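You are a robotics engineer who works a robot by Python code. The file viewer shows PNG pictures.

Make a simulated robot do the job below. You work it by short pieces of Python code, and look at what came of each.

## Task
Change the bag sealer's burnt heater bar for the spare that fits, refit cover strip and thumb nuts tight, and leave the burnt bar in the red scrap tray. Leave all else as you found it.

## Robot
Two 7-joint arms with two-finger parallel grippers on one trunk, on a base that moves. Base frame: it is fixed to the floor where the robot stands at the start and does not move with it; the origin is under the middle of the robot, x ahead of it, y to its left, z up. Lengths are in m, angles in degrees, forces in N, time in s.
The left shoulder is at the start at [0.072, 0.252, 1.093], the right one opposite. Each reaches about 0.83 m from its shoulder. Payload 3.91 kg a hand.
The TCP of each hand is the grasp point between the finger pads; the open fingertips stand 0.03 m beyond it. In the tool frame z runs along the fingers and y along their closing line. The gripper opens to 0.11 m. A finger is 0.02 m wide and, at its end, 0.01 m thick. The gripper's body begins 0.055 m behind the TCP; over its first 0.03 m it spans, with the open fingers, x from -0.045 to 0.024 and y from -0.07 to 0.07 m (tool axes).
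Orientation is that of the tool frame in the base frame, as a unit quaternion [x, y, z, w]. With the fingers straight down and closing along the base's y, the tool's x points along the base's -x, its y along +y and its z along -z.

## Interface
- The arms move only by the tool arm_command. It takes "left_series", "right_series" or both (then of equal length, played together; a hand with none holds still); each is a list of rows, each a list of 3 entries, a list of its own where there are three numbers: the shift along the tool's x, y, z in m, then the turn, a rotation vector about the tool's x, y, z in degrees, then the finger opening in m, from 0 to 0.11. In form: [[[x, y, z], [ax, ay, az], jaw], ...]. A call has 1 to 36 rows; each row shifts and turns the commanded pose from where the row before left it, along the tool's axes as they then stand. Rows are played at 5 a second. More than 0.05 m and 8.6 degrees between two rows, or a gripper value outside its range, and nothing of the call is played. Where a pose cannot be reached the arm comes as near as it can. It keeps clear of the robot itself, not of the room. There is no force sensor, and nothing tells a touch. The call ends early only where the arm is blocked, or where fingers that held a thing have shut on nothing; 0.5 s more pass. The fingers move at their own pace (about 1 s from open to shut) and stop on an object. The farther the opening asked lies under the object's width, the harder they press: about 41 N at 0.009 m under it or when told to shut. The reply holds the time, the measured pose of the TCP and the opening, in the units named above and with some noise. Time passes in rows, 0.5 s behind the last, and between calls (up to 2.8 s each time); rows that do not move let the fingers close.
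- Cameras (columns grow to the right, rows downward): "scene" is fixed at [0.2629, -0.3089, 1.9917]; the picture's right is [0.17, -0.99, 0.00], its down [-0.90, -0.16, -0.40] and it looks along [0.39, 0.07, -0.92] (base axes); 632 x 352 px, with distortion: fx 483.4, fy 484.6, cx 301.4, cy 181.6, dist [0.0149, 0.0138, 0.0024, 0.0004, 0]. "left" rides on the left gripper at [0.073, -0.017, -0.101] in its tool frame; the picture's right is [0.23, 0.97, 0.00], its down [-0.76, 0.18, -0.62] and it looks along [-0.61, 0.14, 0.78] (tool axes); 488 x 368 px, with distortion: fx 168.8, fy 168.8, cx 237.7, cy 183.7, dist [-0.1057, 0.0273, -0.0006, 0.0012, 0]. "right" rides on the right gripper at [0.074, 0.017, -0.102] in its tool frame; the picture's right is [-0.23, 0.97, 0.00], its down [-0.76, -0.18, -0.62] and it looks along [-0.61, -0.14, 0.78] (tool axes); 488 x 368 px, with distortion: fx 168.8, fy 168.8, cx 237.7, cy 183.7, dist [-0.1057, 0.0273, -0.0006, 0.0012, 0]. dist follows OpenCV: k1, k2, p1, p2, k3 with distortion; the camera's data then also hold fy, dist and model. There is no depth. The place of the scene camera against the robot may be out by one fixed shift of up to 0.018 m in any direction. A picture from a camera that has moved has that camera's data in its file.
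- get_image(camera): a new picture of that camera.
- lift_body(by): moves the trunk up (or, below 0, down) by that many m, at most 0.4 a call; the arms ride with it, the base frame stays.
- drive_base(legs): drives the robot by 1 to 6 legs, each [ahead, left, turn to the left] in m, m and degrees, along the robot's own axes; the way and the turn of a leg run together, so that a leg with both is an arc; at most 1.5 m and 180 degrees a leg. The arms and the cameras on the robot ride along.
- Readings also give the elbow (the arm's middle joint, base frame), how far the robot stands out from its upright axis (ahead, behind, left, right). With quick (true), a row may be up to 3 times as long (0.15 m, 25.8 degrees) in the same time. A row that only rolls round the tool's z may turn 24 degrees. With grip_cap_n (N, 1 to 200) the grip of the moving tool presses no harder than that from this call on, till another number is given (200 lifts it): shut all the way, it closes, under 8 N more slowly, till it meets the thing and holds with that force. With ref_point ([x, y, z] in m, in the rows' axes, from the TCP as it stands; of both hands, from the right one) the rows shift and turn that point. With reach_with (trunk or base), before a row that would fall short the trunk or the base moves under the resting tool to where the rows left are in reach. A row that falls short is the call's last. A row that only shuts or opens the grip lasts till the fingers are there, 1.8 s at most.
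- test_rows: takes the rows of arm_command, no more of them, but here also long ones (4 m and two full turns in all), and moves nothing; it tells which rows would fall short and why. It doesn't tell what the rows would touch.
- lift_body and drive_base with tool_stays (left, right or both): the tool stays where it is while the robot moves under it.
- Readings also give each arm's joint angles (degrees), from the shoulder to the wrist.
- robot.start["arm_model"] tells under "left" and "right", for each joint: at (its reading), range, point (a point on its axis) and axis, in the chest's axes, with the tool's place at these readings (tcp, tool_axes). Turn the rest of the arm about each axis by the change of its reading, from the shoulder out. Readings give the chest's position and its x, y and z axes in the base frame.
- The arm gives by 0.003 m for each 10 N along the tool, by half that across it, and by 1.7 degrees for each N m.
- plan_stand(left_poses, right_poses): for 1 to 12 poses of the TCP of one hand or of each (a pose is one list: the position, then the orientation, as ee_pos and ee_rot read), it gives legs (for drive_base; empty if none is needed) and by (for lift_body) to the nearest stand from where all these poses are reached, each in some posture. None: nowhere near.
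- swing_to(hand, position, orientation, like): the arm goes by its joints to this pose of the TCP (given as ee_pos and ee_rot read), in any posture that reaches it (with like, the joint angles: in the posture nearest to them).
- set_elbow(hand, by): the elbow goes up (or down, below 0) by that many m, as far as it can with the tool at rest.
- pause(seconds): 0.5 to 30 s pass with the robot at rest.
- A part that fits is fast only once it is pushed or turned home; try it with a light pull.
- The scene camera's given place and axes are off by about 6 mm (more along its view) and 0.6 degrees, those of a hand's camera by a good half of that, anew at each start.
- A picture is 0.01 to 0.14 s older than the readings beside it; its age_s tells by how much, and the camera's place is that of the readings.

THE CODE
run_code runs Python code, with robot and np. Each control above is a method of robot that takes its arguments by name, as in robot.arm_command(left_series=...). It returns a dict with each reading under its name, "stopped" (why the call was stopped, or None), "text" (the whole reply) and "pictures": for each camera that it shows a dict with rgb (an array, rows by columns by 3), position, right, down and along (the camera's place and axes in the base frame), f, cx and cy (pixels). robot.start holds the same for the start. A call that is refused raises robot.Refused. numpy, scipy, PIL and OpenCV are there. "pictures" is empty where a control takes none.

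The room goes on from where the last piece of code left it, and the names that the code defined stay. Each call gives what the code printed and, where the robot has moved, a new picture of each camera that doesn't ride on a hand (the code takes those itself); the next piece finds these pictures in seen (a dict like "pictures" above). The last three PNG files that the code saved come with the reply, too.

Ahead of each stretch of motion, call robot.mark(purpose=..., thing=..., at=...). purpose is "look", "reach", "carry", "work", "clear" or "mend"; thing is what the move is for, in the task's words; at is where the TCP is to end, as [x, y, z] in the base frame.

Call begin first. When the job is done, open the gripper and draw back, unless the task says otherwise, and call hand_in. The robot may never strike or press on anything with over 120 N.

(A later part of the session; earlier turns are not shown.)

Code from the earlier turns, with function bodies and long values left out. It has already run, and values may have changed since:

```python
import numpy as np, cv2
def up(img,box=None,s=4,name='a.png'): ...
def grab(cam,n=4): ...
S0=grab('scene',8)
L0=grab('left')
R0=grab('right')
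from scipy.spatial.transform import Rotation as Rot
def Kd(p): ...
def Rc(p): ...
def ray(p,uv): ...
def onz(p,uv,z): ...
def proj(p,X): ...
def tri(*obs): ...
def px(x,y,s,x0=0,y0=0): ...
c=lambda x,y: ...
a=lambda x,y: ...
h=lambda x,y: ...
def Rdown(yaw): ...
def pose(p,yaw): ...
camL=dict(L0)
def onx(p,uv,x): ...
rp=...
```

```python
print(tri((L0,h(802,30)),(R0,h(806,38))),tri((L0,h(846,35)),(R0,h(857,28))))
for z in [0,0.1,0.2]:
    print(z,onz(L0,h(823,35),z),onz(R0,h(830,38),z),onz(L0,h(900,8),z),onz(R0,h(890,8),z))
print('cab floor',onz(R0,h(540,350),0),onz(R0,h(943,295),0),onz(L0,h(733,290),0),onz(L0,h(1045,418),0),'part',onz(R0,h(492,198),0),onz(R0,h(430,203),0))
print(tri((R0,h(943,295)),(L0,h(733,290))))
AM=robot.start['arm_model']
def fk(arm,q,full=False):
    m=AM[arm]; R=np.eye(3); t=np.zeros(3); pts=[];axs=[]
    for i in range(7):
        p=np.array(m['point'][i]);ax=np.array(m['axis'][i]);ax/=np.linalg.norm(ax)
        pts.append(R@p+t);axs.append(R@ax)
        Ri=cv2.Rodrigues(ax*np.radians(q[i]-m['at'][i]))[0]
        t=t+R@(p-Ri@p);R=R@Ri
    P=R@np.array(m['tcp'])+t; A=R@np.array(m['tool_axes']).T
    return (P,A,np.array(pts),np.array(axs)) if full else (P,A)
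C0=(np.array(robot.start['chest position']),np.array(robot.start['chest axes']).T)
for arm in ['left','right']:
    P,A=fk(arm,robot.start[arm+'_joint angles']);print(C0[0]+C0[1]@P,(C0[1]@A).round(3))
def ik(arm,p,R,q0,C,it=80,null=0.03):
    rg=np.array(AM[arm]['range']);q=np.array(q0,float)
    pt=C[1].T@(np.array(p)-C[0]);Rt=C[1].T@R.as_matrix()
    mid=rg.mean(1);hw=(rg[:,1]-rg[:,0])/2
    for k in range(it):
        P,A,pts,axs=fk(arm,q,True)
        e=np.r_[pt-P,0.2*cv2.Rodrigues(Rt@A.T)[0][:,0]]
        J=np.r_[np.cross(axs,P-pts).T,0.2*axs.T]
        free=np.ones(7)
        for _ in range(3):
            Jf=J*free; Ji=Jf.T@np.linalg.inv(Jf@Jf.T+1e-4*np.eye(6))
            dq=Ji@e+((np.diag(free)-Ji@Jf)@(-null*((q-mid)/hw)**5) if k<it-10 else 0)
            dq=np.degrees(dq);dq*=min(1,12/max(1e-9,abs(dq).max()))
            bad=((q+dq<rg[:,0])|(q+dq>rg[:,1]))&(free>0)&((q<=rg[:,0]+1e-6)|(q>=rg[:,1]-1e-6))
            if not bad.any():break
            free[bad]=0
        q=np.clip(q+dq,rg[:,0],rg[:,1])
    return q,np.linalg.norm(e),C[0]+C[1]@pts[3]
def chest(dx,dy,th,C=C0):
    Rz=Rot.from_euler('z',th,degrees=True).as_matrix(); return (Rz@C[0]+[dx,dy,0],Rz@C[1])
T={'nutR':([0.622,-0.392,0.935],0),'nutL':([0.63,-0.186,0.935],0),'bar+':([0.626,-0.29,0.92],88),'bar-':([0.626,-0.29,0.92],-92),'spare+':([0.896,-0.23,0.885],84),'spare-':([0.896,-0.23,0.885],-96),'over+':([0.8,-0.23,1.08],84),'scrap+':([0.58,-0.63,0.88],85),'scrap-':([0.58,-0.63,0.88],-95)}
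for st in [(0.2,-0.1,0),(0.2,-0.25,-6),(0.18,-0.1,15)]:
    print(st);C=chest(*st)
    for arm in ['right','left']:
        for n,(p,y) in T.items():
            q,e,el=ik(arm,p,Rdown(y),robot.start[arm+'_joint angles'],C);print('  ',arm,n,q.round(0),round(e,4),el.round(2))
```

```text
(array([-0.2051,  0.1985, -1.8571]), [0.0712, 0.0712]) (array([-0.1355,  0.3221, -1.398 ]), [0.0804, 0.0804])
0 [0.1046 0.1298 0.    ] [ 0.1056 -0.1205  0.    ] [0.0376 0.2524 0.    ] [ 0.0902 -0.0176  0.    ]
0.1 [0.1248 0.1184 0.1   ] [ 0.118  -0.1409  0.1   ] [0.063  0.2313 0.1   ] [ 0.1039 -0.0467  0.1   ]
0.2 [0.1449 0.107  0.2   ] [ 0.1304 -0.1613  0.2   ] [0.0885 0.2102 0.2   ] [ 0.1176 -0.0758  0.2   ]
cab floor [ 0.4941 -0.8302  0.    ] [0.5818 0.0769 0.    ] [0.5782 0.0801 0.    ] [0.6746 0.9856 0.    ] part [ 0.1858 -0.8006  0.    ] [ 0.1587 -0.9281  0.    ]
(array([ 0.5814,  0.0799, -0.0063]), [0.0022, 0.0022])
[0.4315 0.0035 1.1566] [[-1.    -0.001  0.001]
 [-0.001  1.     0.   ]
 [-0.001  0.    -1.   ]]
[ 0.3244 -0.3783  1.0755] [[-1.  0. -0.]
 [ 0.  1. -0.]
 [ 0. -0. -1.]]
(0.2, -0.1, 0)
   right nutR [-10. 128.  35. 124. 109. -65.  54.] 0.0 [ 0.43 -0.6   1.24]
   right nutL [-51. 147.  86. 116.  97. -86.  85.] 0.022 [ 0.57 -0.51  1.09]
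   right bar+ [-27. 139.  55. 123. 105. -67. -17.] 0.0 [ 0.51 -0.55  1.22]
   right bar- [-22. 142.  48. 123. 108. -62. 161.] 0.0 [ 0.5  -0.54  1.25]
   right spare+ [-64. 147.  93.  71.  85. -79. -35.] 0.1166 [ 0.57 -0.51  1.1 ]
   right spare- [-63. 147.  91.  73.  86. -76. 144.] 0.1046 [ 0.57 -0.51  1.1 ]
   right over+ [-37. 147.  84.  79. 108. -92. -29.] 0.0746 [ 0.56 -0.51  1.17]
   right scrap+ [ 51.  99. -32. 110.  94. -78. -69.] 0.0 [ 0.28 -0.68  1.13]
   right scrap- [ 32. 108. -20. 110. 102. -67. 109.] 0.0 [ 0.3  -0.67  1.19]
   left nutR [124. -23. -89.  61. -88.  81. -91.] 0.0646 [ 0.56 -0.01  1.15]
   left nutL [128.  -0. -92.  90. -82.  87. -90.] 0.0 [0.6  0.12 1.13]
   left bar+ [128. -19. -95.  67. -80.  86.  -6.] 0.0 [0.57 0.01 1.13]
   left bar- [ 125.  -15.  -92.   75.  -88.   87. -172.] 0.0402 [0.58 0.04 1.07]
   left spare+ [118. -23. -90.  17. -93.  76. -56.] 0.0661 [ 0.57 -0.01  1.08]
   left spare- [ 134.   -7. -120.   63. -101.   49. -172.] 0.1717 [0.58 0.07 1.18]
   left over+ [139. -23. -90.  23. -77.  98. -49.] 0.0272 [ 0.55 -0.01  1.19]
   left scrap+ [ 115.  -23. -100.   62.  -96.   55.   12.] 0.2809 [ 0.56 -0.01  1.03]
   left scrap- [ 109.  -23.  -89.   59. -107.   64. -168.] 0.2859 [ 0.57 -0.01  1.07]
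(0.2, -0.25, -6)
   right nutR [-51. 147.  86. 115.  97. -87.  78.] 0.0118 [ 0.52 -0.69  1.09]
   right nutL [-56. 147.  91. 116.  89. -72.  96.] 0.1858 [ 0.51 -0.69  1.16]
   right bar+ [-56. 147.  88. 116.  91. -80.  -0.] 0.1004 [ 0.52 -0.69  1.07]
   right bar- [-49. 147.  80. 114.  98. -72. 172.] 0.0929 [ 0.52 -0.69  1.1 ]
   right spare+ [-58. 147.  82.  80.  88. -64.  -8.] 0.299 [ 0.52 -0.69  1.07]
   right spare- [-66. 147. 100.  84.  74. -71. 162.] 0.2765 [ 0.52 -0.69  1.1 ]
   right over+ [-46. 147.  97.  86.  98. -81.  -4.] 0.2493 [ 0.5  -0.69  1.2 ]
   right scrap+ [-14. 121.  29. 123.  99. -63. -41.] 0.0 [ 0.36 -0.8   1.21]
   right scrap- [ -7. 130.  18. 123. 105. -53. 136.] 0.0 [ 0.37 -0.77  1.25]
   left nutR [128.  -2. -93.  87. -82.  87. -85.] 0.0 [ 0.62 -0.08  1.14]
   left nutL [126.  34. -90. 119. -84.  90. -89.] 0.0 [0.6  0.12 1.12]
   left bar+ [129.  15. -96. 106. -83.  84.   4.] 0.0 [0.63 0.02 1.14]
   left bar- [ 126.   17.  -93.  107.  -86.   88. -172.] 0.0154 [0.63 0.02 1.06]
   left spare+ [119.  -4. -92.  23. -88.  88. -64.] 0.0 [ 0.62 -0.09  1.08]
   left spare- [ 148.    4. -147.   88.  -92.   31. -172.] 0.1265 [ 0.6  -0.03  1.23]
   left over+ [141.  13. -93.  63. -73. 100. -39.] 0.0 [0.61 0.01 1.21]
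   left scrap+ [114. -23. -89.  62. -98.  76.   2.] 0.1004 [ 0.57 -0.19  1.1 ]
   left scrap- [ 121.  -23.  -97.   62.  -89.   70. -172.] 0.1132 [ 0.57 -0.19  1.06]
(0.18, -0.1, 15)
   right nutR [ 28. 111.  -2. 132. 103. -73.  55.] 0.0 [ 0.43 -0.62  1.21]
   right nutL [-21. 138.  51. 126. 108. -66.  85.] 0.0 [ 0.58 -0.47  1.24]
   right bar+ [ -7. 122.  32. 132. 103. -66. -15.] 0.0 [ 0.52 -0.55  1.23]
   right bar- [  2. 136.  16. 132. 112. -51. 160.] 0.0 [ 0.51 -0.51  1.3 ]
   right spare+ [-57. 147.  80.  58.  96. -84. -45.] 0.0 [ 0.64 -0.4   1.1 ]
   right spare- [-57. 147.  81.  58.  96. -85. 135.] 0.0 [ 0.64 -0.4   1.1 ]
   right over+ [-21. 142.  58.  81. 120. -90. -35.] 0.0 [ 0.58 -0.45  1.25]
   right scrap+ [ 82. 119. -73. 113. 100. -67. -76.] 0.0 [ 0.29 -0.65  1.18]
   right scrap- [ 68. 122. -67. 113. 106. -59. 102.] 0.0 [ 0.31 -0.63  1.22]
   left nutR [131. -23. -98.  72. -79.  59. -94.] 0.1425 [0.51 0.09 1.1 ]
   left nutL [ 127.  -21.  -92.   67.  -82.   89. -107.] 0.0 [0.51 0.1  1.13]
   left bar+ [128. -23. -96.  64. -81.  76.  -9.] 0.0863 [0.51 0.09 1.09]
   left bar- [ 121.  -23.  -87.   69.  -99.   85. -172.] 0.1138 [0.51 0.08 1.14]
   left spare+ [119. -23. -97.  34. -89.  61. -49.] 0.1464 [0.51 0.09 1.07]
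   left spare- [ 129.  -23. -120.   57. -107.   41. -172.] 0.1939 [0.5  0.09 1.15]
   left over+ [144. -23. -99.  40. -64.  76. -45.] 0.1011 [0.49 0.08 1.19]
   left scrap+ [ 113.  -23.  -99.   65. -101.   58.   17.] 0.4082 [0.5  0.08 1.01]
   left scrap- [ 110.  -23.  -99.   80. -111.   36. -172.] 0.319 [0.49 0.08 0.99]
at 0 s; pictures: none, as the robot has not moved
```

```python
T2=dict(T); T2['strip park']=([0.545,-0.25,0.875],88);T2['nut park']=([0.6,-0.08,0.88],60);T2['above']=([0.63,-0.39,1.03],-60)
for st in [(0.2,-0.05,15),(0.19,0.0,12),(0.2,0.0,8)]:
    print(st);C=chest(*st)
    for n,(p,y) in T2.items():
        if n.endswith('-'):continue
        for q0 in [robot.start['right_joint angles'],[125,30,-90,110,85,-85,85-y]]:
            q,e,el=ik('right',p,Rdown(y),q0,C);print('  ',n,q.round(0),round(e,4),el.round(2),end=' | ')
        print()
```

```text
(0.2, -0.05, 15)
   nutR [ 55. 112. -30. 133. 102. -75.  46.] 0.0 [ 0.39 -0.59  1.2 ] |    nutR [116.  99. -79. 133.  95. -94.  49.] 0.0 [ 0.4 -0.6  1.1] | 
   nutL [-10. 132.  39. 133. 108. -63.  82.] 0.0 [ 0.56 -0.46  1.26] |    nutL [125.  60. -89. 133.  96. -93.  88.] 0.0 [ 0.59 -0.49  1.11] | 
   bar+ [  8. 113.  17. 137. 100. -71. -20.] 0.0 [ 0.49 -0.55  1.21] |    bar+ [119.  82. -85. 137.  93. -93. -18.] 0.0 [ 0.49 -0.57  1.09] | 
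   spare+ [-42. 142.  53.  68. 113. -72. -47.] 0.0 [ 0.64 -0.39  1.16] |    spare+ [119.  43. -90.  68.  89. -88. -44.] 0.0 [ 0.64 -0.41  1.08] | 
   over+ [-13. 135.  51.  88. 121. -89. -37.] 0.0 [ 0.57 -0.44  1.26] |    over+ [ 141.   51.  -89.   88.  103. -107.  -30.] 0.0 [ 0.61 -0.45  1.17] | 
   scrap+ [ 87. 122. -79. 106. 102. -68. -86.] 0.0 [ 0.29 -0.6   1.18] |    scrap+ [109. 121. -89. 106.  93. -80. -84.] 0.0 [ 0.28 -0.6   1.12] | 
   strip park [-16. 115.  34. 144.  94. -68.  -4.] 0.0304 [ 0.54 -0.52  1.18] |    strip park [120.  75. -97. 144.  90. -87.  -4.] 0.0304 [ 0.53 -0.55  1.09] | 
   nut park [-39. 146.  63. 129.  95. -68.  45.] 0.0 [ 0.64 -0.36  1.18] |    nut park [120.  39. -94. 129.  87. -87.  45.] 0.0 [ 0.65 -0.38  1.09] | 
   above [ 52. 121. -15. 127. 119. -81.  99.] 0.0 [ 0.38 -0.56  1.26] |    above [ 125.   93.  -69.  127.  106. -111.  112.] 0.0 [ 0.43 -0.59  1.1 ] | 
(0.19, 0.0, 12)
   nutR [ 54. 110. -30. 125. 102. -76.  36.] 0.0 [ 0.36 -0.55  1.19] |    nutR [116.  98. -80. 125.  94. -95.  39.] 0.0 [ 0.37 -0.56  1.1 ] | 
   nutL [ -7. 129.  34. 131. 108. -64.  72.] 0.0 [ 0.52 -0.44  1.25] |    nutL [124.  65. -88. 131.  95. -93.  78.] 0.0 [ 0.54 -0.48  1.1 ] | 
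   bar+ [ 11. 110.  13. 131. 100. -73. -31.] 0.0 [ 0.44 -0.52  1.19] |    bar+ [119.  84. -85. 131.  92. -93. -29.] 0.0 [ 0.44 -0.54  1.09] | 
   spare+ [-45. 144.  55.  60. 114. -74. -56.] 0.0 [ 0.62 -0.35  1.15] |    spare+ [118.  41. -90.  60.  89. -88. -52.] 0.0 [ 0.62 -0.36  1.08] | 
   over+ [-15. 135.  51.  83. 120. -90. -45.] 0.0 [ 0.55 -0.4   1.26] |    over+ [ 140.   51.  -90.   83.  101. -107.  -38.] 0.0 [ 0.58 -0.42  1.17] | 
   scrap+ [ 84. 114. -75.  94. 104. -71. -94.] 0.0 [ 0.3  -0.56  1.16] |    scrap+ [110. 113. -88.  94.  93. -82. -92.] 0.0 [ 0.28 -0.56  1.11] | 
   strip park [ -1. 109.  18. 144.  91. -69. -15.] 0.0151 [ 0.46 -0.52  1.18] |    strip park [116.  83. -93. 144.  87. -87. -15.] 0.0151 [ 0.45 -0.54  1.09] | 
   nut park [-34. 142.  57. 130.  96. -65.  36.] 0.0 [ 0.6  -0.36  1.2 ] |    nut park [120.  45. -94. 130.  87. -87.  37.] 0.0 [ 0.61 -0.39  1.09] | 
   above [ 48. 119. -14. 119. 117. -82.  91.] 0.0 [ 0.35 -0.52  1.25] |    above [ 125.   92.  -70.  119.  102. -111.  101.] 0.0 [ 0.4  -0.55  1.1 ] | 
(0.2, 0.0, 8)
   nutR [ 38. 107. -12. 124. 102. -77.  38.] 0.0 [ 0.37 -0.55  1.19] |    nutR [118.  92. -81. 124.  94. -95.  40.] 0.0 [ 0.37 -0.57  1.1 ] | 
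   nutL [-13. 133.  41. 129. 108. -64.  72.] 0.0 [ 0.52 -0.44  1.25] |    nutL [125.  59. -89. 129.  95. -93.  78.] 0.0 [ 0.54 -0.48  1.11] | 
   bar+ [  1. 116.  23. 130. 102. -69. -31.] 0.0 [ 0.45 -0.52  1.21] |    bar+ [120.  78. -86. 130.  92. -93. -28.] 0.0 [ 0.45 -0.54  1.09] | 
   spare+ [-52. 147.  69.  57. 105. -80. -54.] 0.0 [ 0.62 -0.36  1.12] |    spare+ [119.  34. -90.  57.  89. -88. -53.] 0.0 [ 0.62 -0.36  1.08] | 
   over+ [-19. 140.  56.  81. 120. -90. -45.] 0.0 [ 0.55 -0.41  1.25] |    over+ [ 140.   45.  -90.   81.  102. -106.  -38.] 0.0 [ 0.57 -0.42  1.18] | 
   scrap+ [ 78. 110. -67.  95. 103. -71. -92.] 0.0 [ 0.29 -0.57  1.16] |    scrap+ [110. 108. -87.  95.  92. -83. -90.] 0.0 [ 0.28 -0.57  1.11] | 
   strip park [ -9. 117.  25. 144.  91. -64. -12.] 0.0108 [ 0.47 -0.51  1.2 ] |    strip park [117.  77. -93. 144.  86. -87. -13.] 0.0108 [ 0.45 -0.54  1.08] | 
   nut park [-39. 145.  63. 128.  95. -68.  36.] 0.0 [ 0.6  -0.37  1.18] |    nut park [120.  39. -94. 128.  87. -87.  37.] 0.0 [ 0.61 -0.39  1.09] | 
   above [ 37. 119.  -3. 118. 118. -81.  91.] 0.0 [ 0.36 -0.53  1.26] |    above [ 128.   86.  -75.  118.  102. -110.  102.] 0.0 [ 0.4  -0.56  1.11] |
at 0 s; pictures: none, as the robot has not moved
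```

```python
C=chest(0.149,0.015,10)
for p,y in [([0.905,-0.23,0.885],84),([0.905,-0.23,1.08],84),([0.54,-0.29,0.875],88),([0.575,-0.08,0.88],60)]:
    q,e,el=ik('right',p,Rdown(y),[125,30,-90,110,85,-85,85-y],C);print(q.round(0),round(e,4))
robot.mark(purpose='reach',thing='right thumb nut',at=[0.535,-0.303,1.078])
r=robot.drive_base(legs=[[0.15,0,10]])
print(r['text'])
S1=grab('scene',8);R1=grab('right');L1=grab('left')
up(R1['rgb'],None,3,'a.png');up(L1['rgb'],None,3,'b.png')
```

```text
[118.  18. -87.  15.  87. -89. -77.] 0.0
[ 136.   18.  -89.   16.   88. -104.  -76.] 0.0196
[112.  88. -88. 138.  85. -86. -28.] 0.0
[120.  45. -94. 126.  87. -87.  31.] 0.0
time: 1.7
left_ee_pos: [0.5755, 0.093, 1.1578]
left_ee_rot: [-0.087, 0.996, 0.0, 0.0]
left_finger_gap: 0.11
left_joint angles: [142.4, 10.1, -72.6, 86.9, -67.9, 111.1, -95.6]
left_elbow: [0.4699, 0.3548, 1.2241]
right_ee_pos: [0.5362, -0.3031, 1.0762]
right_ee_rot: [-0.086, 0.996, 0.0, 0.001]
right_finger_gap: 0.1098
right_joint angles: [43.2, 118.0, 8.0, 128.7, 124.8, -88.9, 37.1]
right_elbow: [0.3066, -0.5123, 1.2575]
trunk travel left (down, up): [-0.357, 0.157]
robot x, y, heading: [0.1498, 0.011, 10.0]
stands out: [0.483, 0.304, 0.351, 0.625]
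chest position: [0.2036, 0.0218, 1.1034]
chest axes: [[0.8502, 0.1496, -0.5048], [-0.1734, 0.9849, -0.0002], [0.4971, 0.0877, 0.8633]]
at 2 s; pictures: scene, a.png, b.png
```

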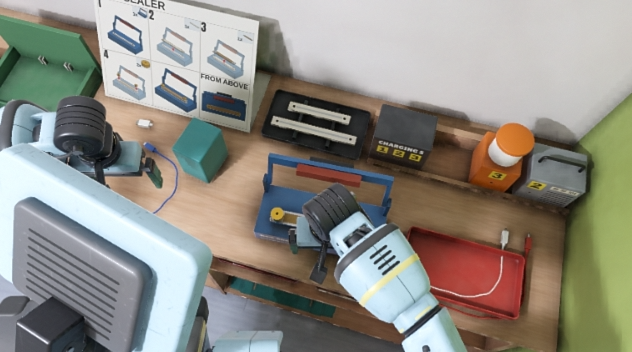

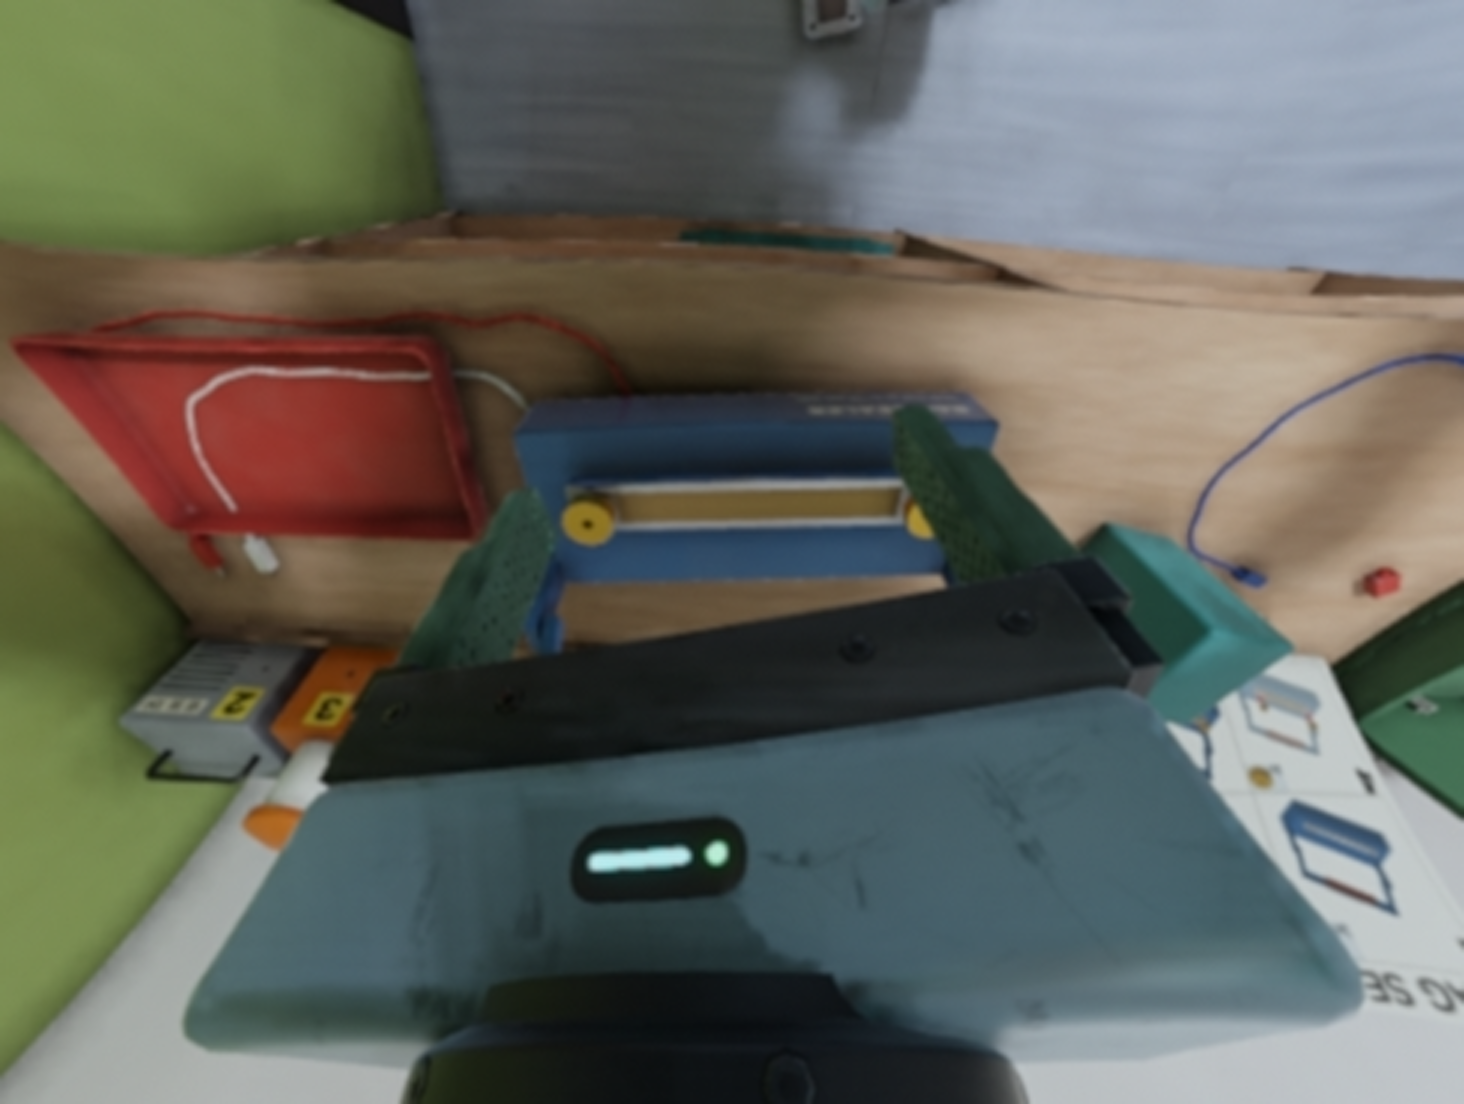

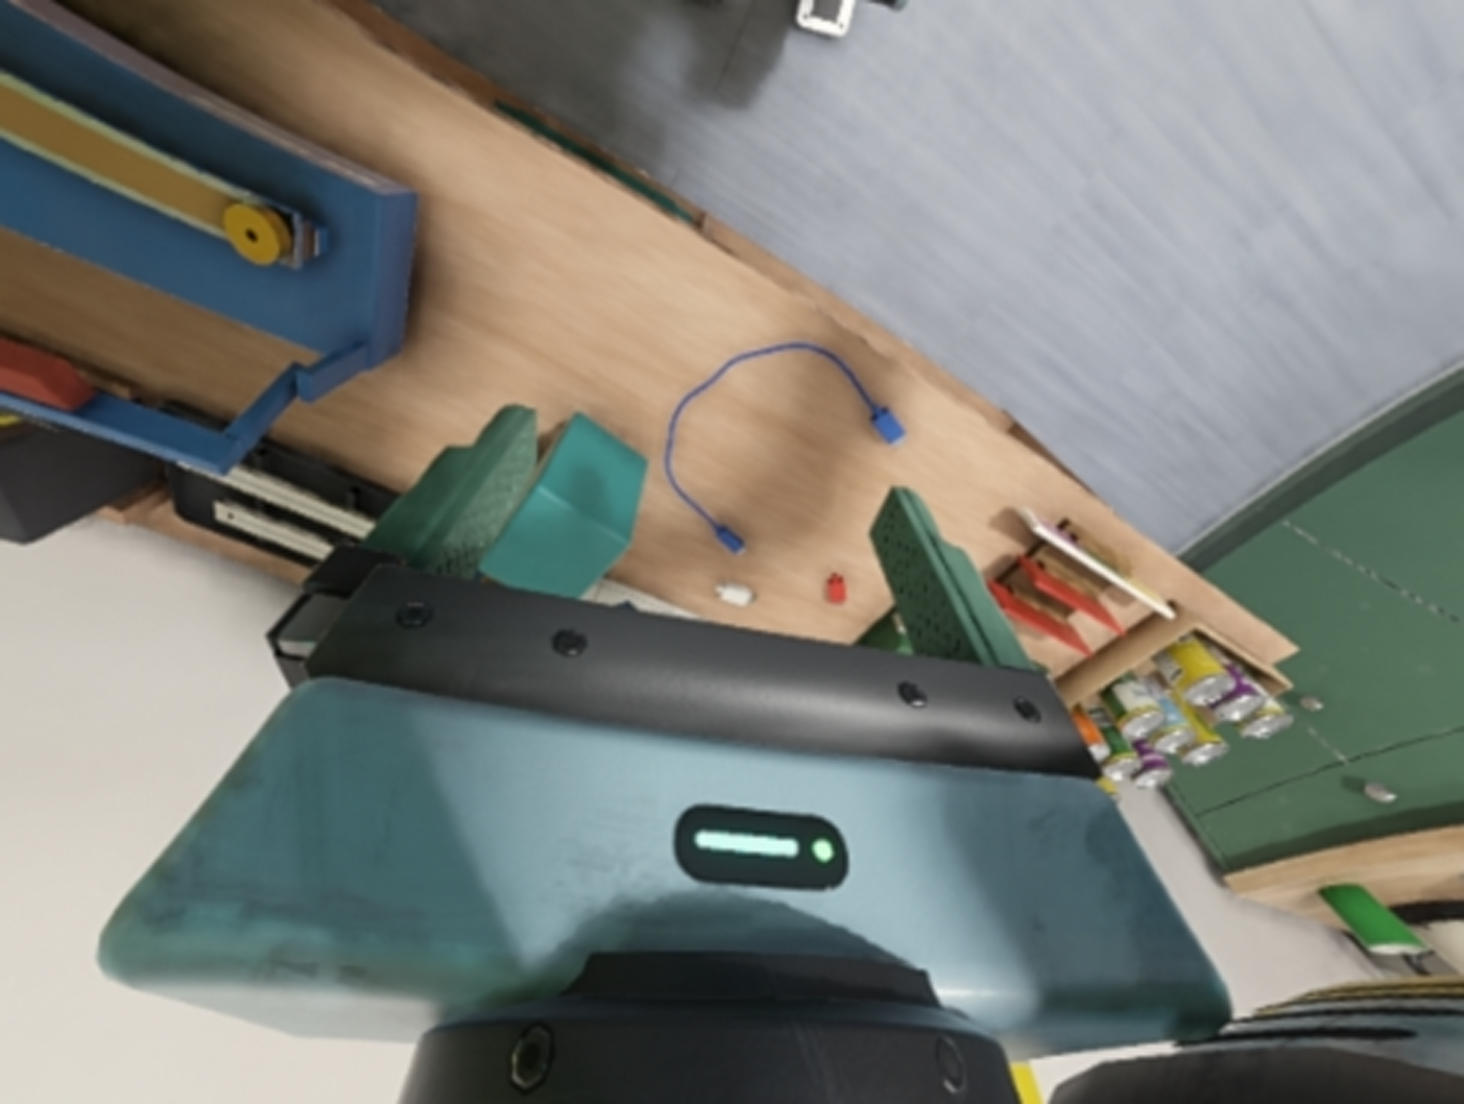

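```python
L1=grab('left',12);R1=grab('right',12)
up(L1['rgb'],(40,40,150,120),12,'a.png');up(R1['rgb'],(165,125,340,200),8,'b.png')
def dark(p,uv,r=2.5,ch=None):
    g=p['rgb'].astype(float); g=g[...,:2].mean(2) if ch is None else g[...,ch]
    u,v=uv
    Y,X=np.mgrid[:g.shape[0],:g.shape[1]]
    for i in range(8):
        d=np.hypot(X-u,Y-v); bg=np.median(g[(d>r)&(d<r+1.2)])
        w=np.clip(bg-g,0,None)*np.clip(r+.5-d,0,1); w=np.clip(w-0.15*w.max(),0,None)
        u,v=(w*X).sum()/w.sum(),(w*Y).sum()/w.sum()
    return (u,v)
oR=[(S0,dark(S0,c(744,908))),(L0,dark(L0,px(345,372,8,20,110),2)),(R1,dark(R1,h(587,524)))]
oL=[(S0,dark(S0,c(222,801))),(L1,dark(L1,h(251,235)))]
print([o[1] for o in oR+oL]);print(tri(*oR),tri(*oR[1:]),tri(oR[0],oR[2]),tri(*oL))
ps=[robot.get_image(camera='right')['pictures']['right'] for i in range(6)]
print(np.array([np.r_[p['position'],p['along']] for p in ps]))
print({k:v for k,v in r.items() if k not in('pictures','text')})
```

```text
[(np.float64(363.6472081218274), np.float64(230.7728426395939)), (np.float64(62.64719300976796), np.float64(156.19301148430267)), (np.float64(195.40827605631077), np.float64(174.3594325555555)), (np.float64(276.5594258491617), np.float64(213.08247231330816)), (np.float64(83.38315260817066), np.float64(78.0680092236546))]
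(array([ 0.6261, -0.3872,  0.9301]), [0.0079, 0.0031, 0.0049]) (array([ 0.6292, -0.3849,  0.931 ]), [0.001, 0.001]) (array([ 0.6194, -0.3859,  0.941 ]), [0.006, 0.006]) (array([ 0.6325, -0.1857,  0.9231]), [0.0031, 0.0031])
[[ 0.4601 -0.2989  1.1772  0.6223 -0.0356 -0.7819]
 [ 0.4601 -0.2989  1.1772  0.6223 -0.0356 -0.7819]
 [ 0.4601 -0.2989  1.1772  0.6223 -0.0356 -0.7819]
 [ 0.4601 -0.2989  1.1772  0.6223 -0.0356 -0.7819]
 [ 0.4601 -0.2989  1.1772  0.6223 -0.0356 -0.7819]
 [ 0.4601 -0.2989  1.1772  0.6223 -0.0356 -0.7819]]
{'stopped': None, 'time': 1.7, 'left_ee_pos': [0.5755, 0.093, 1.1578], 'left_ee_rot': [-0.087, 0.996, 0.0, 0.0], 'left_finger_gap': 0.11, 'left_joint angles': [142.4, 10.1, -72.6, 86.9, -67.9, 111.1, -95.6], 'left_elbow': [0.4699, 0.3548, 1.2241], 'right_ee_pos': [0.5362, -0.3031, 1.0762], 'right_ee_rot': [-0.086, 0.996, 0.0, 0.001], 'right_finger_gap': 0.1098, 'right_joint angles': [43.2, 118.0, 8.0, 128.7, 124.8, -88.9, 37.1], 'right_elbow': [0.3066, -0.5123, 1.2575], 'trunk travel left (down, up)': [-0.357, 0.157], 'robot x, y, heading': [0.1498, 0.011, 10.0], 'stands out': [0.483, 0.304, 0.351, 0.625], 'chest position': [0.2036, 0.0218, 1.1034], 'chest axes': [[0.8502, 0.1496, -0.5048], [-0.1734, 0.9849, -0.0002], [0.4971, 0.0877, 0.8633]]}
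at 2 s; pictures: a.png, b.png
```

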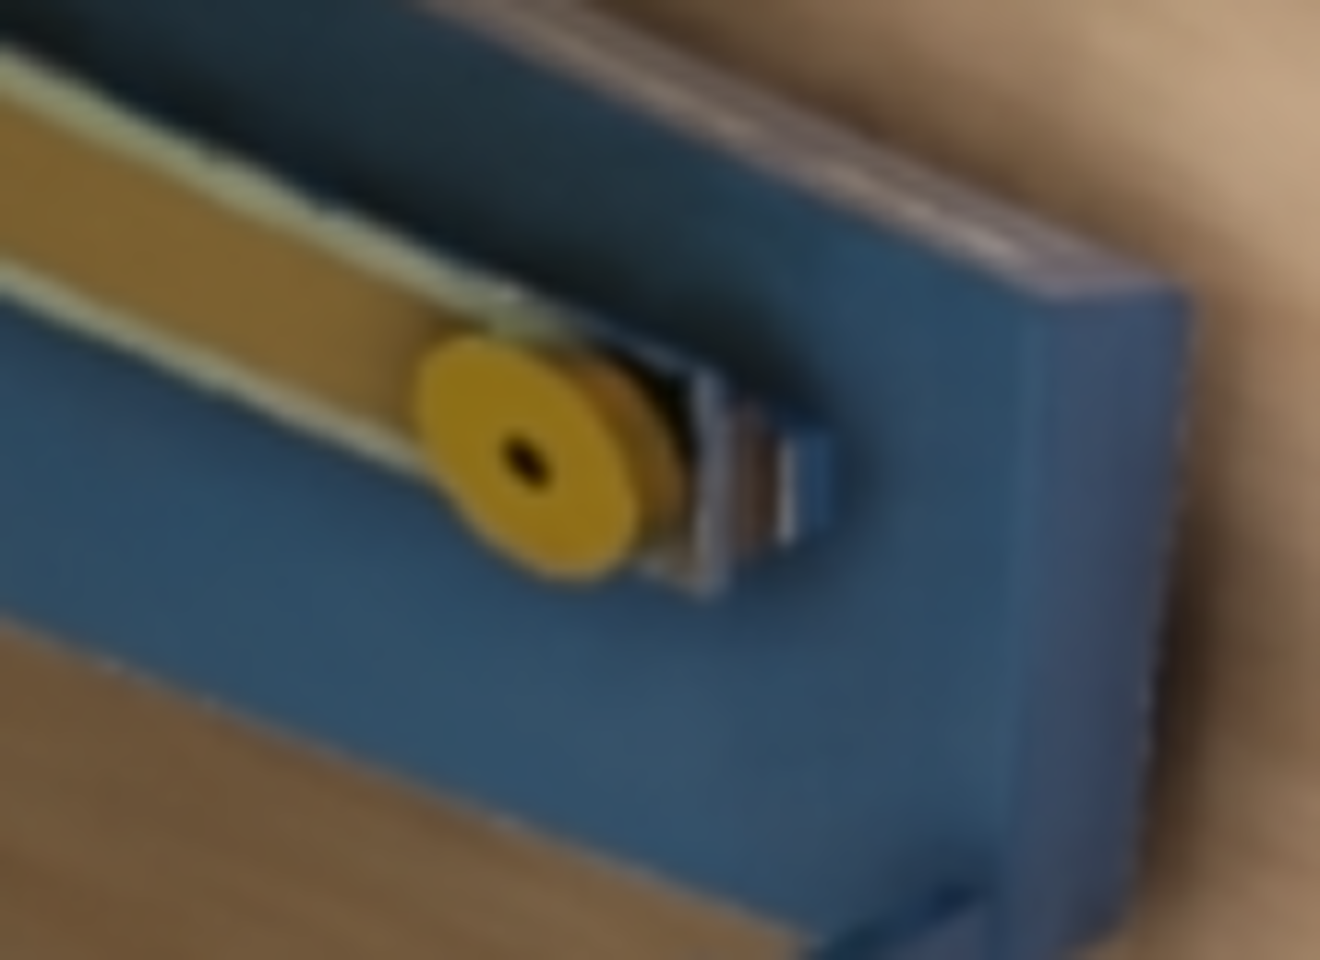

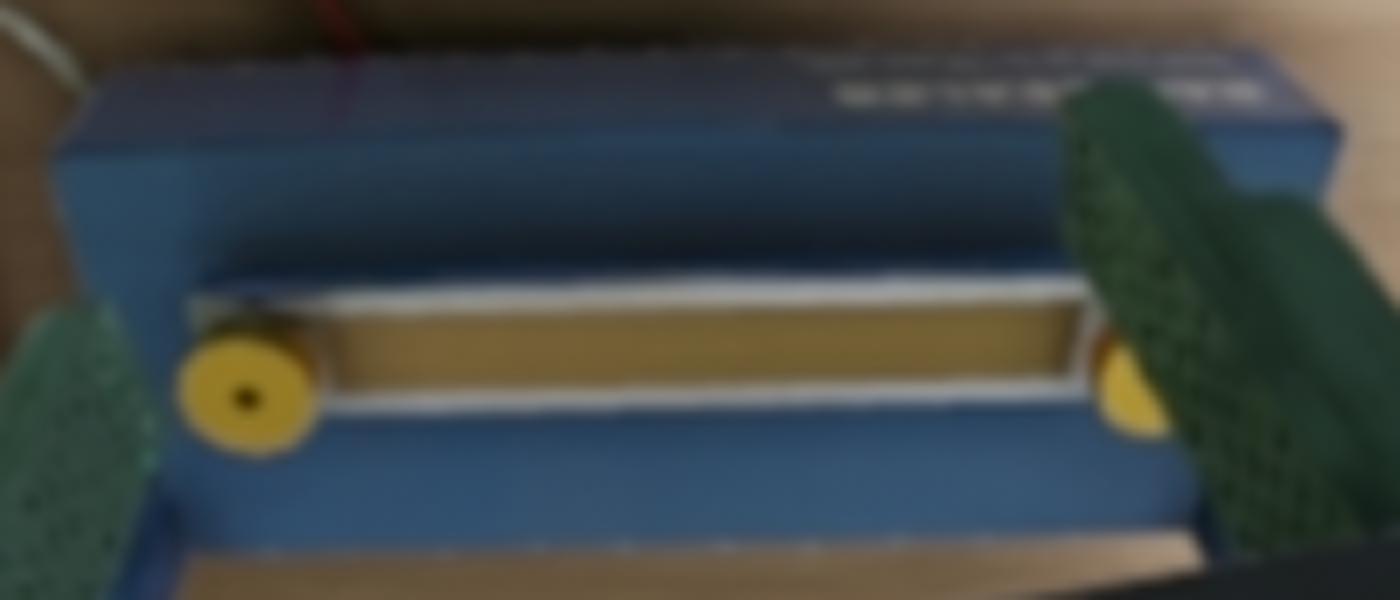

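```python
from scipy.spatial.transform import Slerp
print('arm top L',tri((S0,c(175,440)),(L1,h(227,472))),'pad',tri((S0,c(345,545)),(L1,h(48,375))),tri((S0,c(337,572)),(L1,h(68,363))))
last=r
def meas(r=None,arm='right'):
    r=r or last; return np.array(r[arm+'_ee_pos']),Rot.from_quat(r[arm+'_ee_rot'])
cmd={a_:[*meas(r,a_),0.11] for a_ in ['left','right']}
def yawof(R):
    y=R.as_matrix()[:,1]; return np.degrees(np.arctan2(-y[0],y[1]))
def report(r,arm='right'):
    p,R=meas(r,arm);pc,Rcm,_=cmd[arm]
    print('t',r['time'],'stopped',r['stopped'],'pos',p,'yaw %.2f'%yawof(R),'err mm',((p-pc)*1000).round(1),'rot err',(R*Rcm.inv()).as_rotvec(degrees=True).round(2),'gap',r[arm+'_finger_gap'],'q',r[arm+'_joint angles'],'chest',r['chest position'])
    if r['stopped']: print(r['text'])
def mkrows(poses,arm='right'):
    p0,R0_,_=cmd[arm];rows=[]
    for p,R,j in poses:
        rows.append([R0_.inv().apply(p-p0).tolist(),(R0_.inv()*R).as_rotvec(degrees=True).tolist(),float(j)]);p0,R0_=p,R
    return rows
def play(poses,arm='right',**kw):
    global last
    for i in range(0,len(poses),36):
        ch=poses[i:i+36]
        rows=mkrows(ch,arm)
        for row in rows:
            row[0]=[0.0 if abs(x)<1e-7 else x for x in row[0]];row[1]=[0.0 if abs(x)<1e-5 else x for x in row[1]]
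        last=robot.arm_command(**{arm+'_series':rows},**kw)
        cmd[arm]=[np.array(ch[-1][0]),ch[-1][1],ch[-1][2]]
        report(last,arm)
        if last['stopped']: raise RuntimeError('stopped')
    return last
def path(wps,arm='right',v=0.04,w=8.0,blend=0.03,nmin=2):
    # wps: (pos, yaw or Rotation, jaw or None); corners are rounded, speed eased
    P=[cmd[arm][0]];Rs=[cmd[arm][1]];J=[cmd[arm][2]]
    for p,y,j in wps:
        P.append(np.array(p,float));Rs.append(Rs[-1] if y is None else y if isinstance(y,Rot) else Rdown(y));J.append(J[-1] if j is None else j)
    P=np.array(P)
    seg=[max(np.linalg.norm(P[i+1]-P[i])/v,np.degrees((Rs[i].inv()*Rs[i+1]).magnitude())/w,1e-3) for i in range(len(P)-1)]
    t=np.r_[0,np.cumsum(seg)];sl=Slerp(t,Rot.concatenate(Rs))
    lin=lambda s:np.array([np.interp(s,t,P[:,k]) for k in range(3)])
    def pos(s):
        for i in range(1,len(t)-1):
            b=min(blend/v,seg[i-1]/2,seg[i]/2)
            if abs(s-t[i])<b:
                u=(s-t[i]+b)/(2*b);return (1-u)**2*lin(t[i]-b)+2*u*(1-u)*P[i]+u*u*lin(t[i]+b)
        return lin(s)
    n=max(nmin,1)
    while True:
        sp=np.minimum(1,np.minimum(np.arange(n)+1,n-np.arange(n))/2.5)
        if sp.sum()>=t[-1]:break
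        n+=1
    ss=np.minimum(np.cumsum(sp)/sp.sum()*t[-1],t[-1])
    return [(pos(s),sl(s),float(np.interp(s,t,J))) for s in ss]
def move(wps,arm='right',v=0.04,w=8.0,blend=0.03,nmin=2,**kw): return play(path(wps,arm,v,w,blend,nmin),arm,**kw)
def grip(j,arm='right',**kw): return play([(cmd[arm][0],cmd[arm][1],j)],arm,**kw)
PIC={'S0':S0,'L0':L0,'R0':R0,'S1':S1,'L1':L1,'R1':R1}
R0['read']=robot.start;L0['read']=robot.start;R1['read']=r;L1['read']=r
def snap(name,cam='right',n=8):
    p=grab(cam,n);p['read']=last;p['cmd']=list(cmd[cam]) if cam in cmd else None;PIC[name]=p;return p
robot.mark(purpose='reach',thing='right thumb nut',at=[0.628,-0.385,0.95])
move([([0.615,-0.375,1.01],-60,0.07)])
print(last['text'])
R2=snap('R2');up(R2['rgb'],None,3,'a.png')
```

```text
arm top L (array([ 0.7384, -0.1504,  1.0142]), [0.0022, 0.0022]) pad (array([ 0.7049, -0.2218,  1.0188]), [0.0026, 0.0026]) (array([ 0.6987, -0.2197,  1.0105]), [0.0038, 0.0038])
t 4.5 stopped None pos [ 0.6143 -0.3751  1.01  ] yaw -60.00 err mm [-0.7 -0.1  0. ] rot err [-0.16 -0.04 -0.  ] gap 0.0691 q [31.1, 123.7, -5.5, 114.7, 119.7, -73.2, 88.3] chest [0.2031, 0.0216, 1.1035]
time: 4.5
left_ee_pos: [0.574, 0.0922, 1.1578]
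left_ee_rot: [-0.087, 0.996, 0.0, 0.0]
left_finger_gap: 0.11
left_joint angles: [142.4, 10.1, -72.6, 86.9, -67.9, 111.1, -95.6]
left_elbow: [0.4707, 0.3533, 1.2265]
right_ee_pos: [0.6143, -0.3751, 1.01]
right_ee_rot: [0.5, 0.866, -0.001, 0.001]
right_finger_gap: 0.0691
right_joint angles: [31.1, 123.7, -5.5, 114.7, 119.7, -73.2, 88.3]
right_elbow: [0.3393, -0.4932, 1.2764]
right joints allow a turn about the tool's z of: [100.0, -270.0]
trunk travel left (down, up): [-0.357, 0.157]
robot x, y, heading: [0.1502, 0.0111, 10.0]
stands out: [0.481, 0.304, 0.351, 0.607]
chest position: [0.2031, 0.0216, 1.1035]
chest axes: [[0.8506, 0.1498, -0.504], [-0.1735, 0.9848, -0.0001], [0.4963, 0.0875, 0.8637]]
at 5 s; pictures: scene, a.png
```

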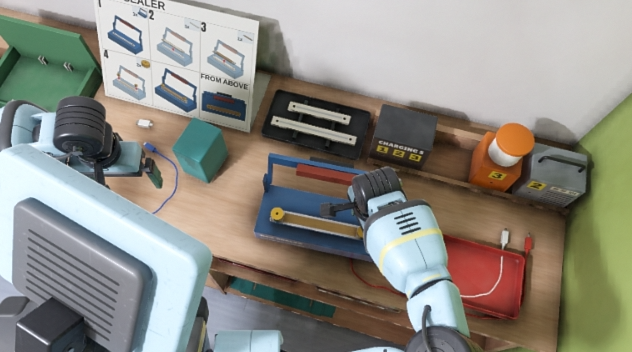

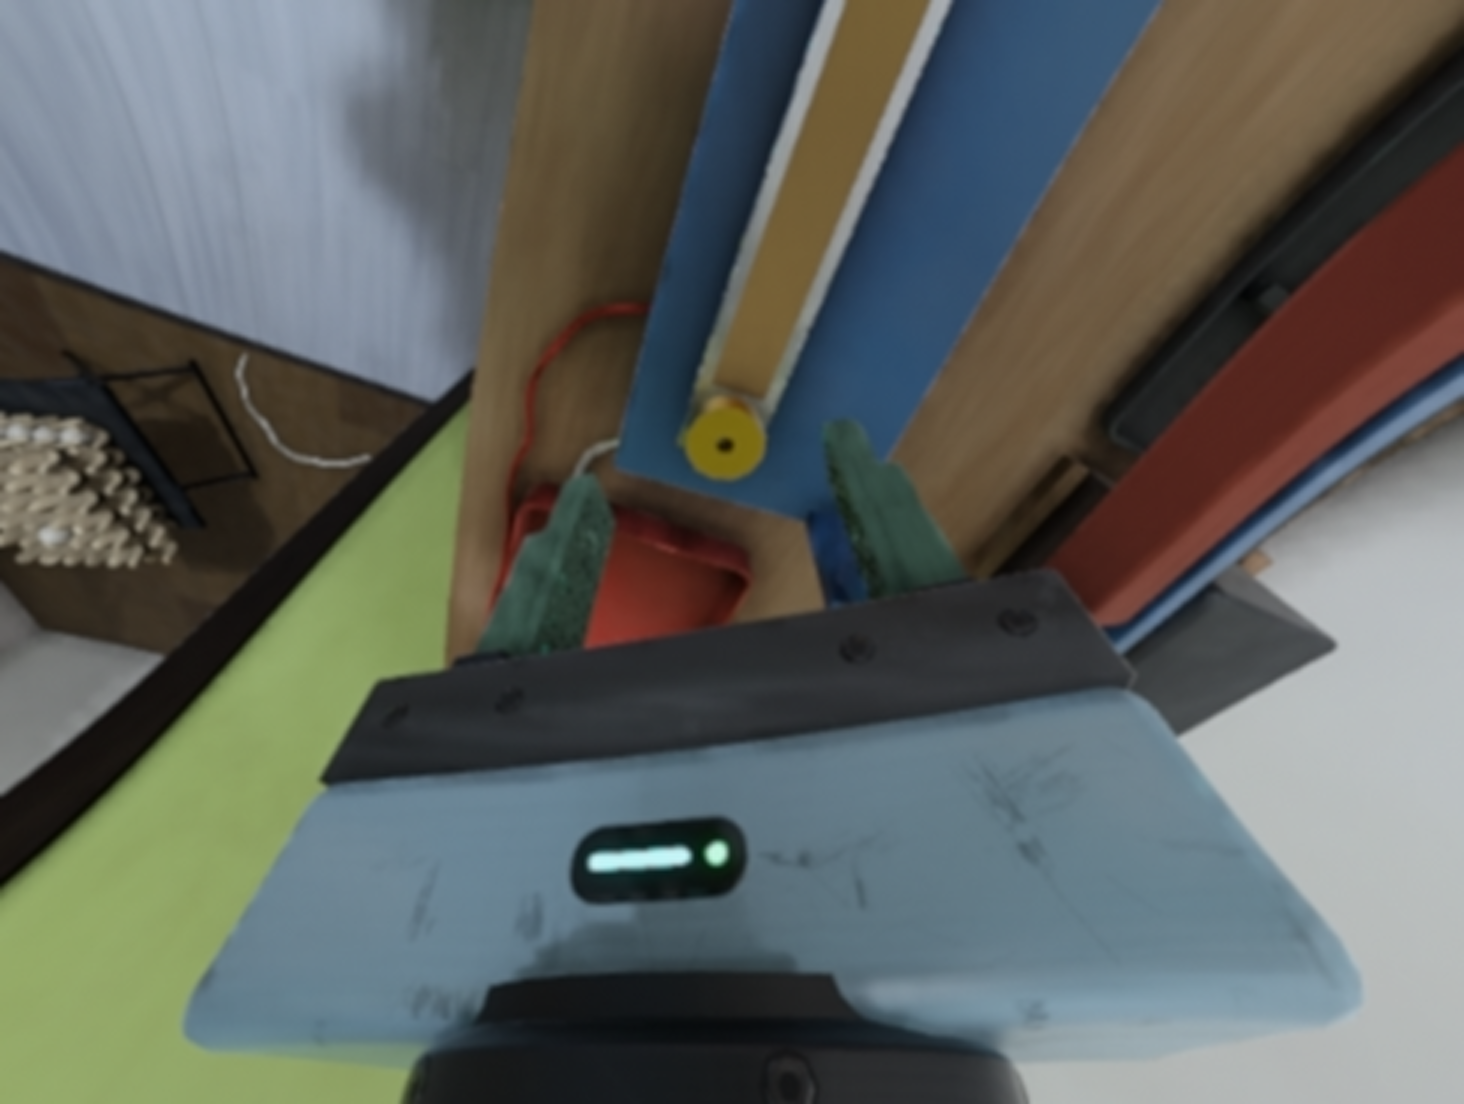

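```python
for n in ['R0','R1','R2']:
    p=PIC[n];P,R=meas(p['read'])
    print(n,R.inv().apply(p['position']-P),(R.inv()*Rot.from_matrix(Rc(p))).as_rotvec(degrees=True))
def yellow_edge(p,uv,rad,n=72,a0=0,a1=360):
    g=p['rgb'].astype(np.float32);Y=(g[...,0]+g[...,1])/2-g[...,2]
    from scipy.ndimage import map_coordinates,gaussian_filter1d
    pts=[]
    for a_ in np.radians(np.linspace(a0,a1,n,endpoint=False)):
        rr=np.arange(rad*0.7,rad*1.3,0.1);val=map_coordinates(Y,[uv[1]+rr*np.sin(a_),uv[0]+rr*np.cos(a_)],order=3)
        d=gaussian_filter1d(val,4,order=1);k=d.argmin();pts.append([uv[0]+rr[k]*np.cos(a_),uv[1]+rr[k]*np.sin(a_)])
    return np.array(pts)
o2=dark(R2,h(725,444),4);print(o2)
print(tri(oR[2],(R2,o2)),tri(oR[1],oR[2],(R2,o2)))
print('deck corner',tri((R1,px(52,157,8,165,125)),(R2,h(616,467))))
up(R2['rgb'],(165,110,330,220),8,'a.png');up(R1['rgb'],(130,120,360,230),6,'b.png')
```

```text
R0 [ 0.0737  0.0177 -0.1011] [-27.4991 -34.4922  98.6503]
R1 [ 0.0741  0.0172 -0.1012] [-27.2623 -34.4766  98.6466]
R2 [ 0.0744  0.017  -0.1017] [-27.3381 -34.6202  98.7247]
(np.float64(241.31243669105234), np.float64(148.02870005627463))
(array([ 0.619 , -0.3795,  0.9478]), [0.0004, 0.0004]) (array([ 0.6236, -0.3824,  0.9369]), [0.0033, 0.0022, 0.0037])
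deck corner (array([ 0.5812, -0.4249,  0.9049]), [0.0005, 0.0005])
at 5 s; pictures: a.png, b.png
```

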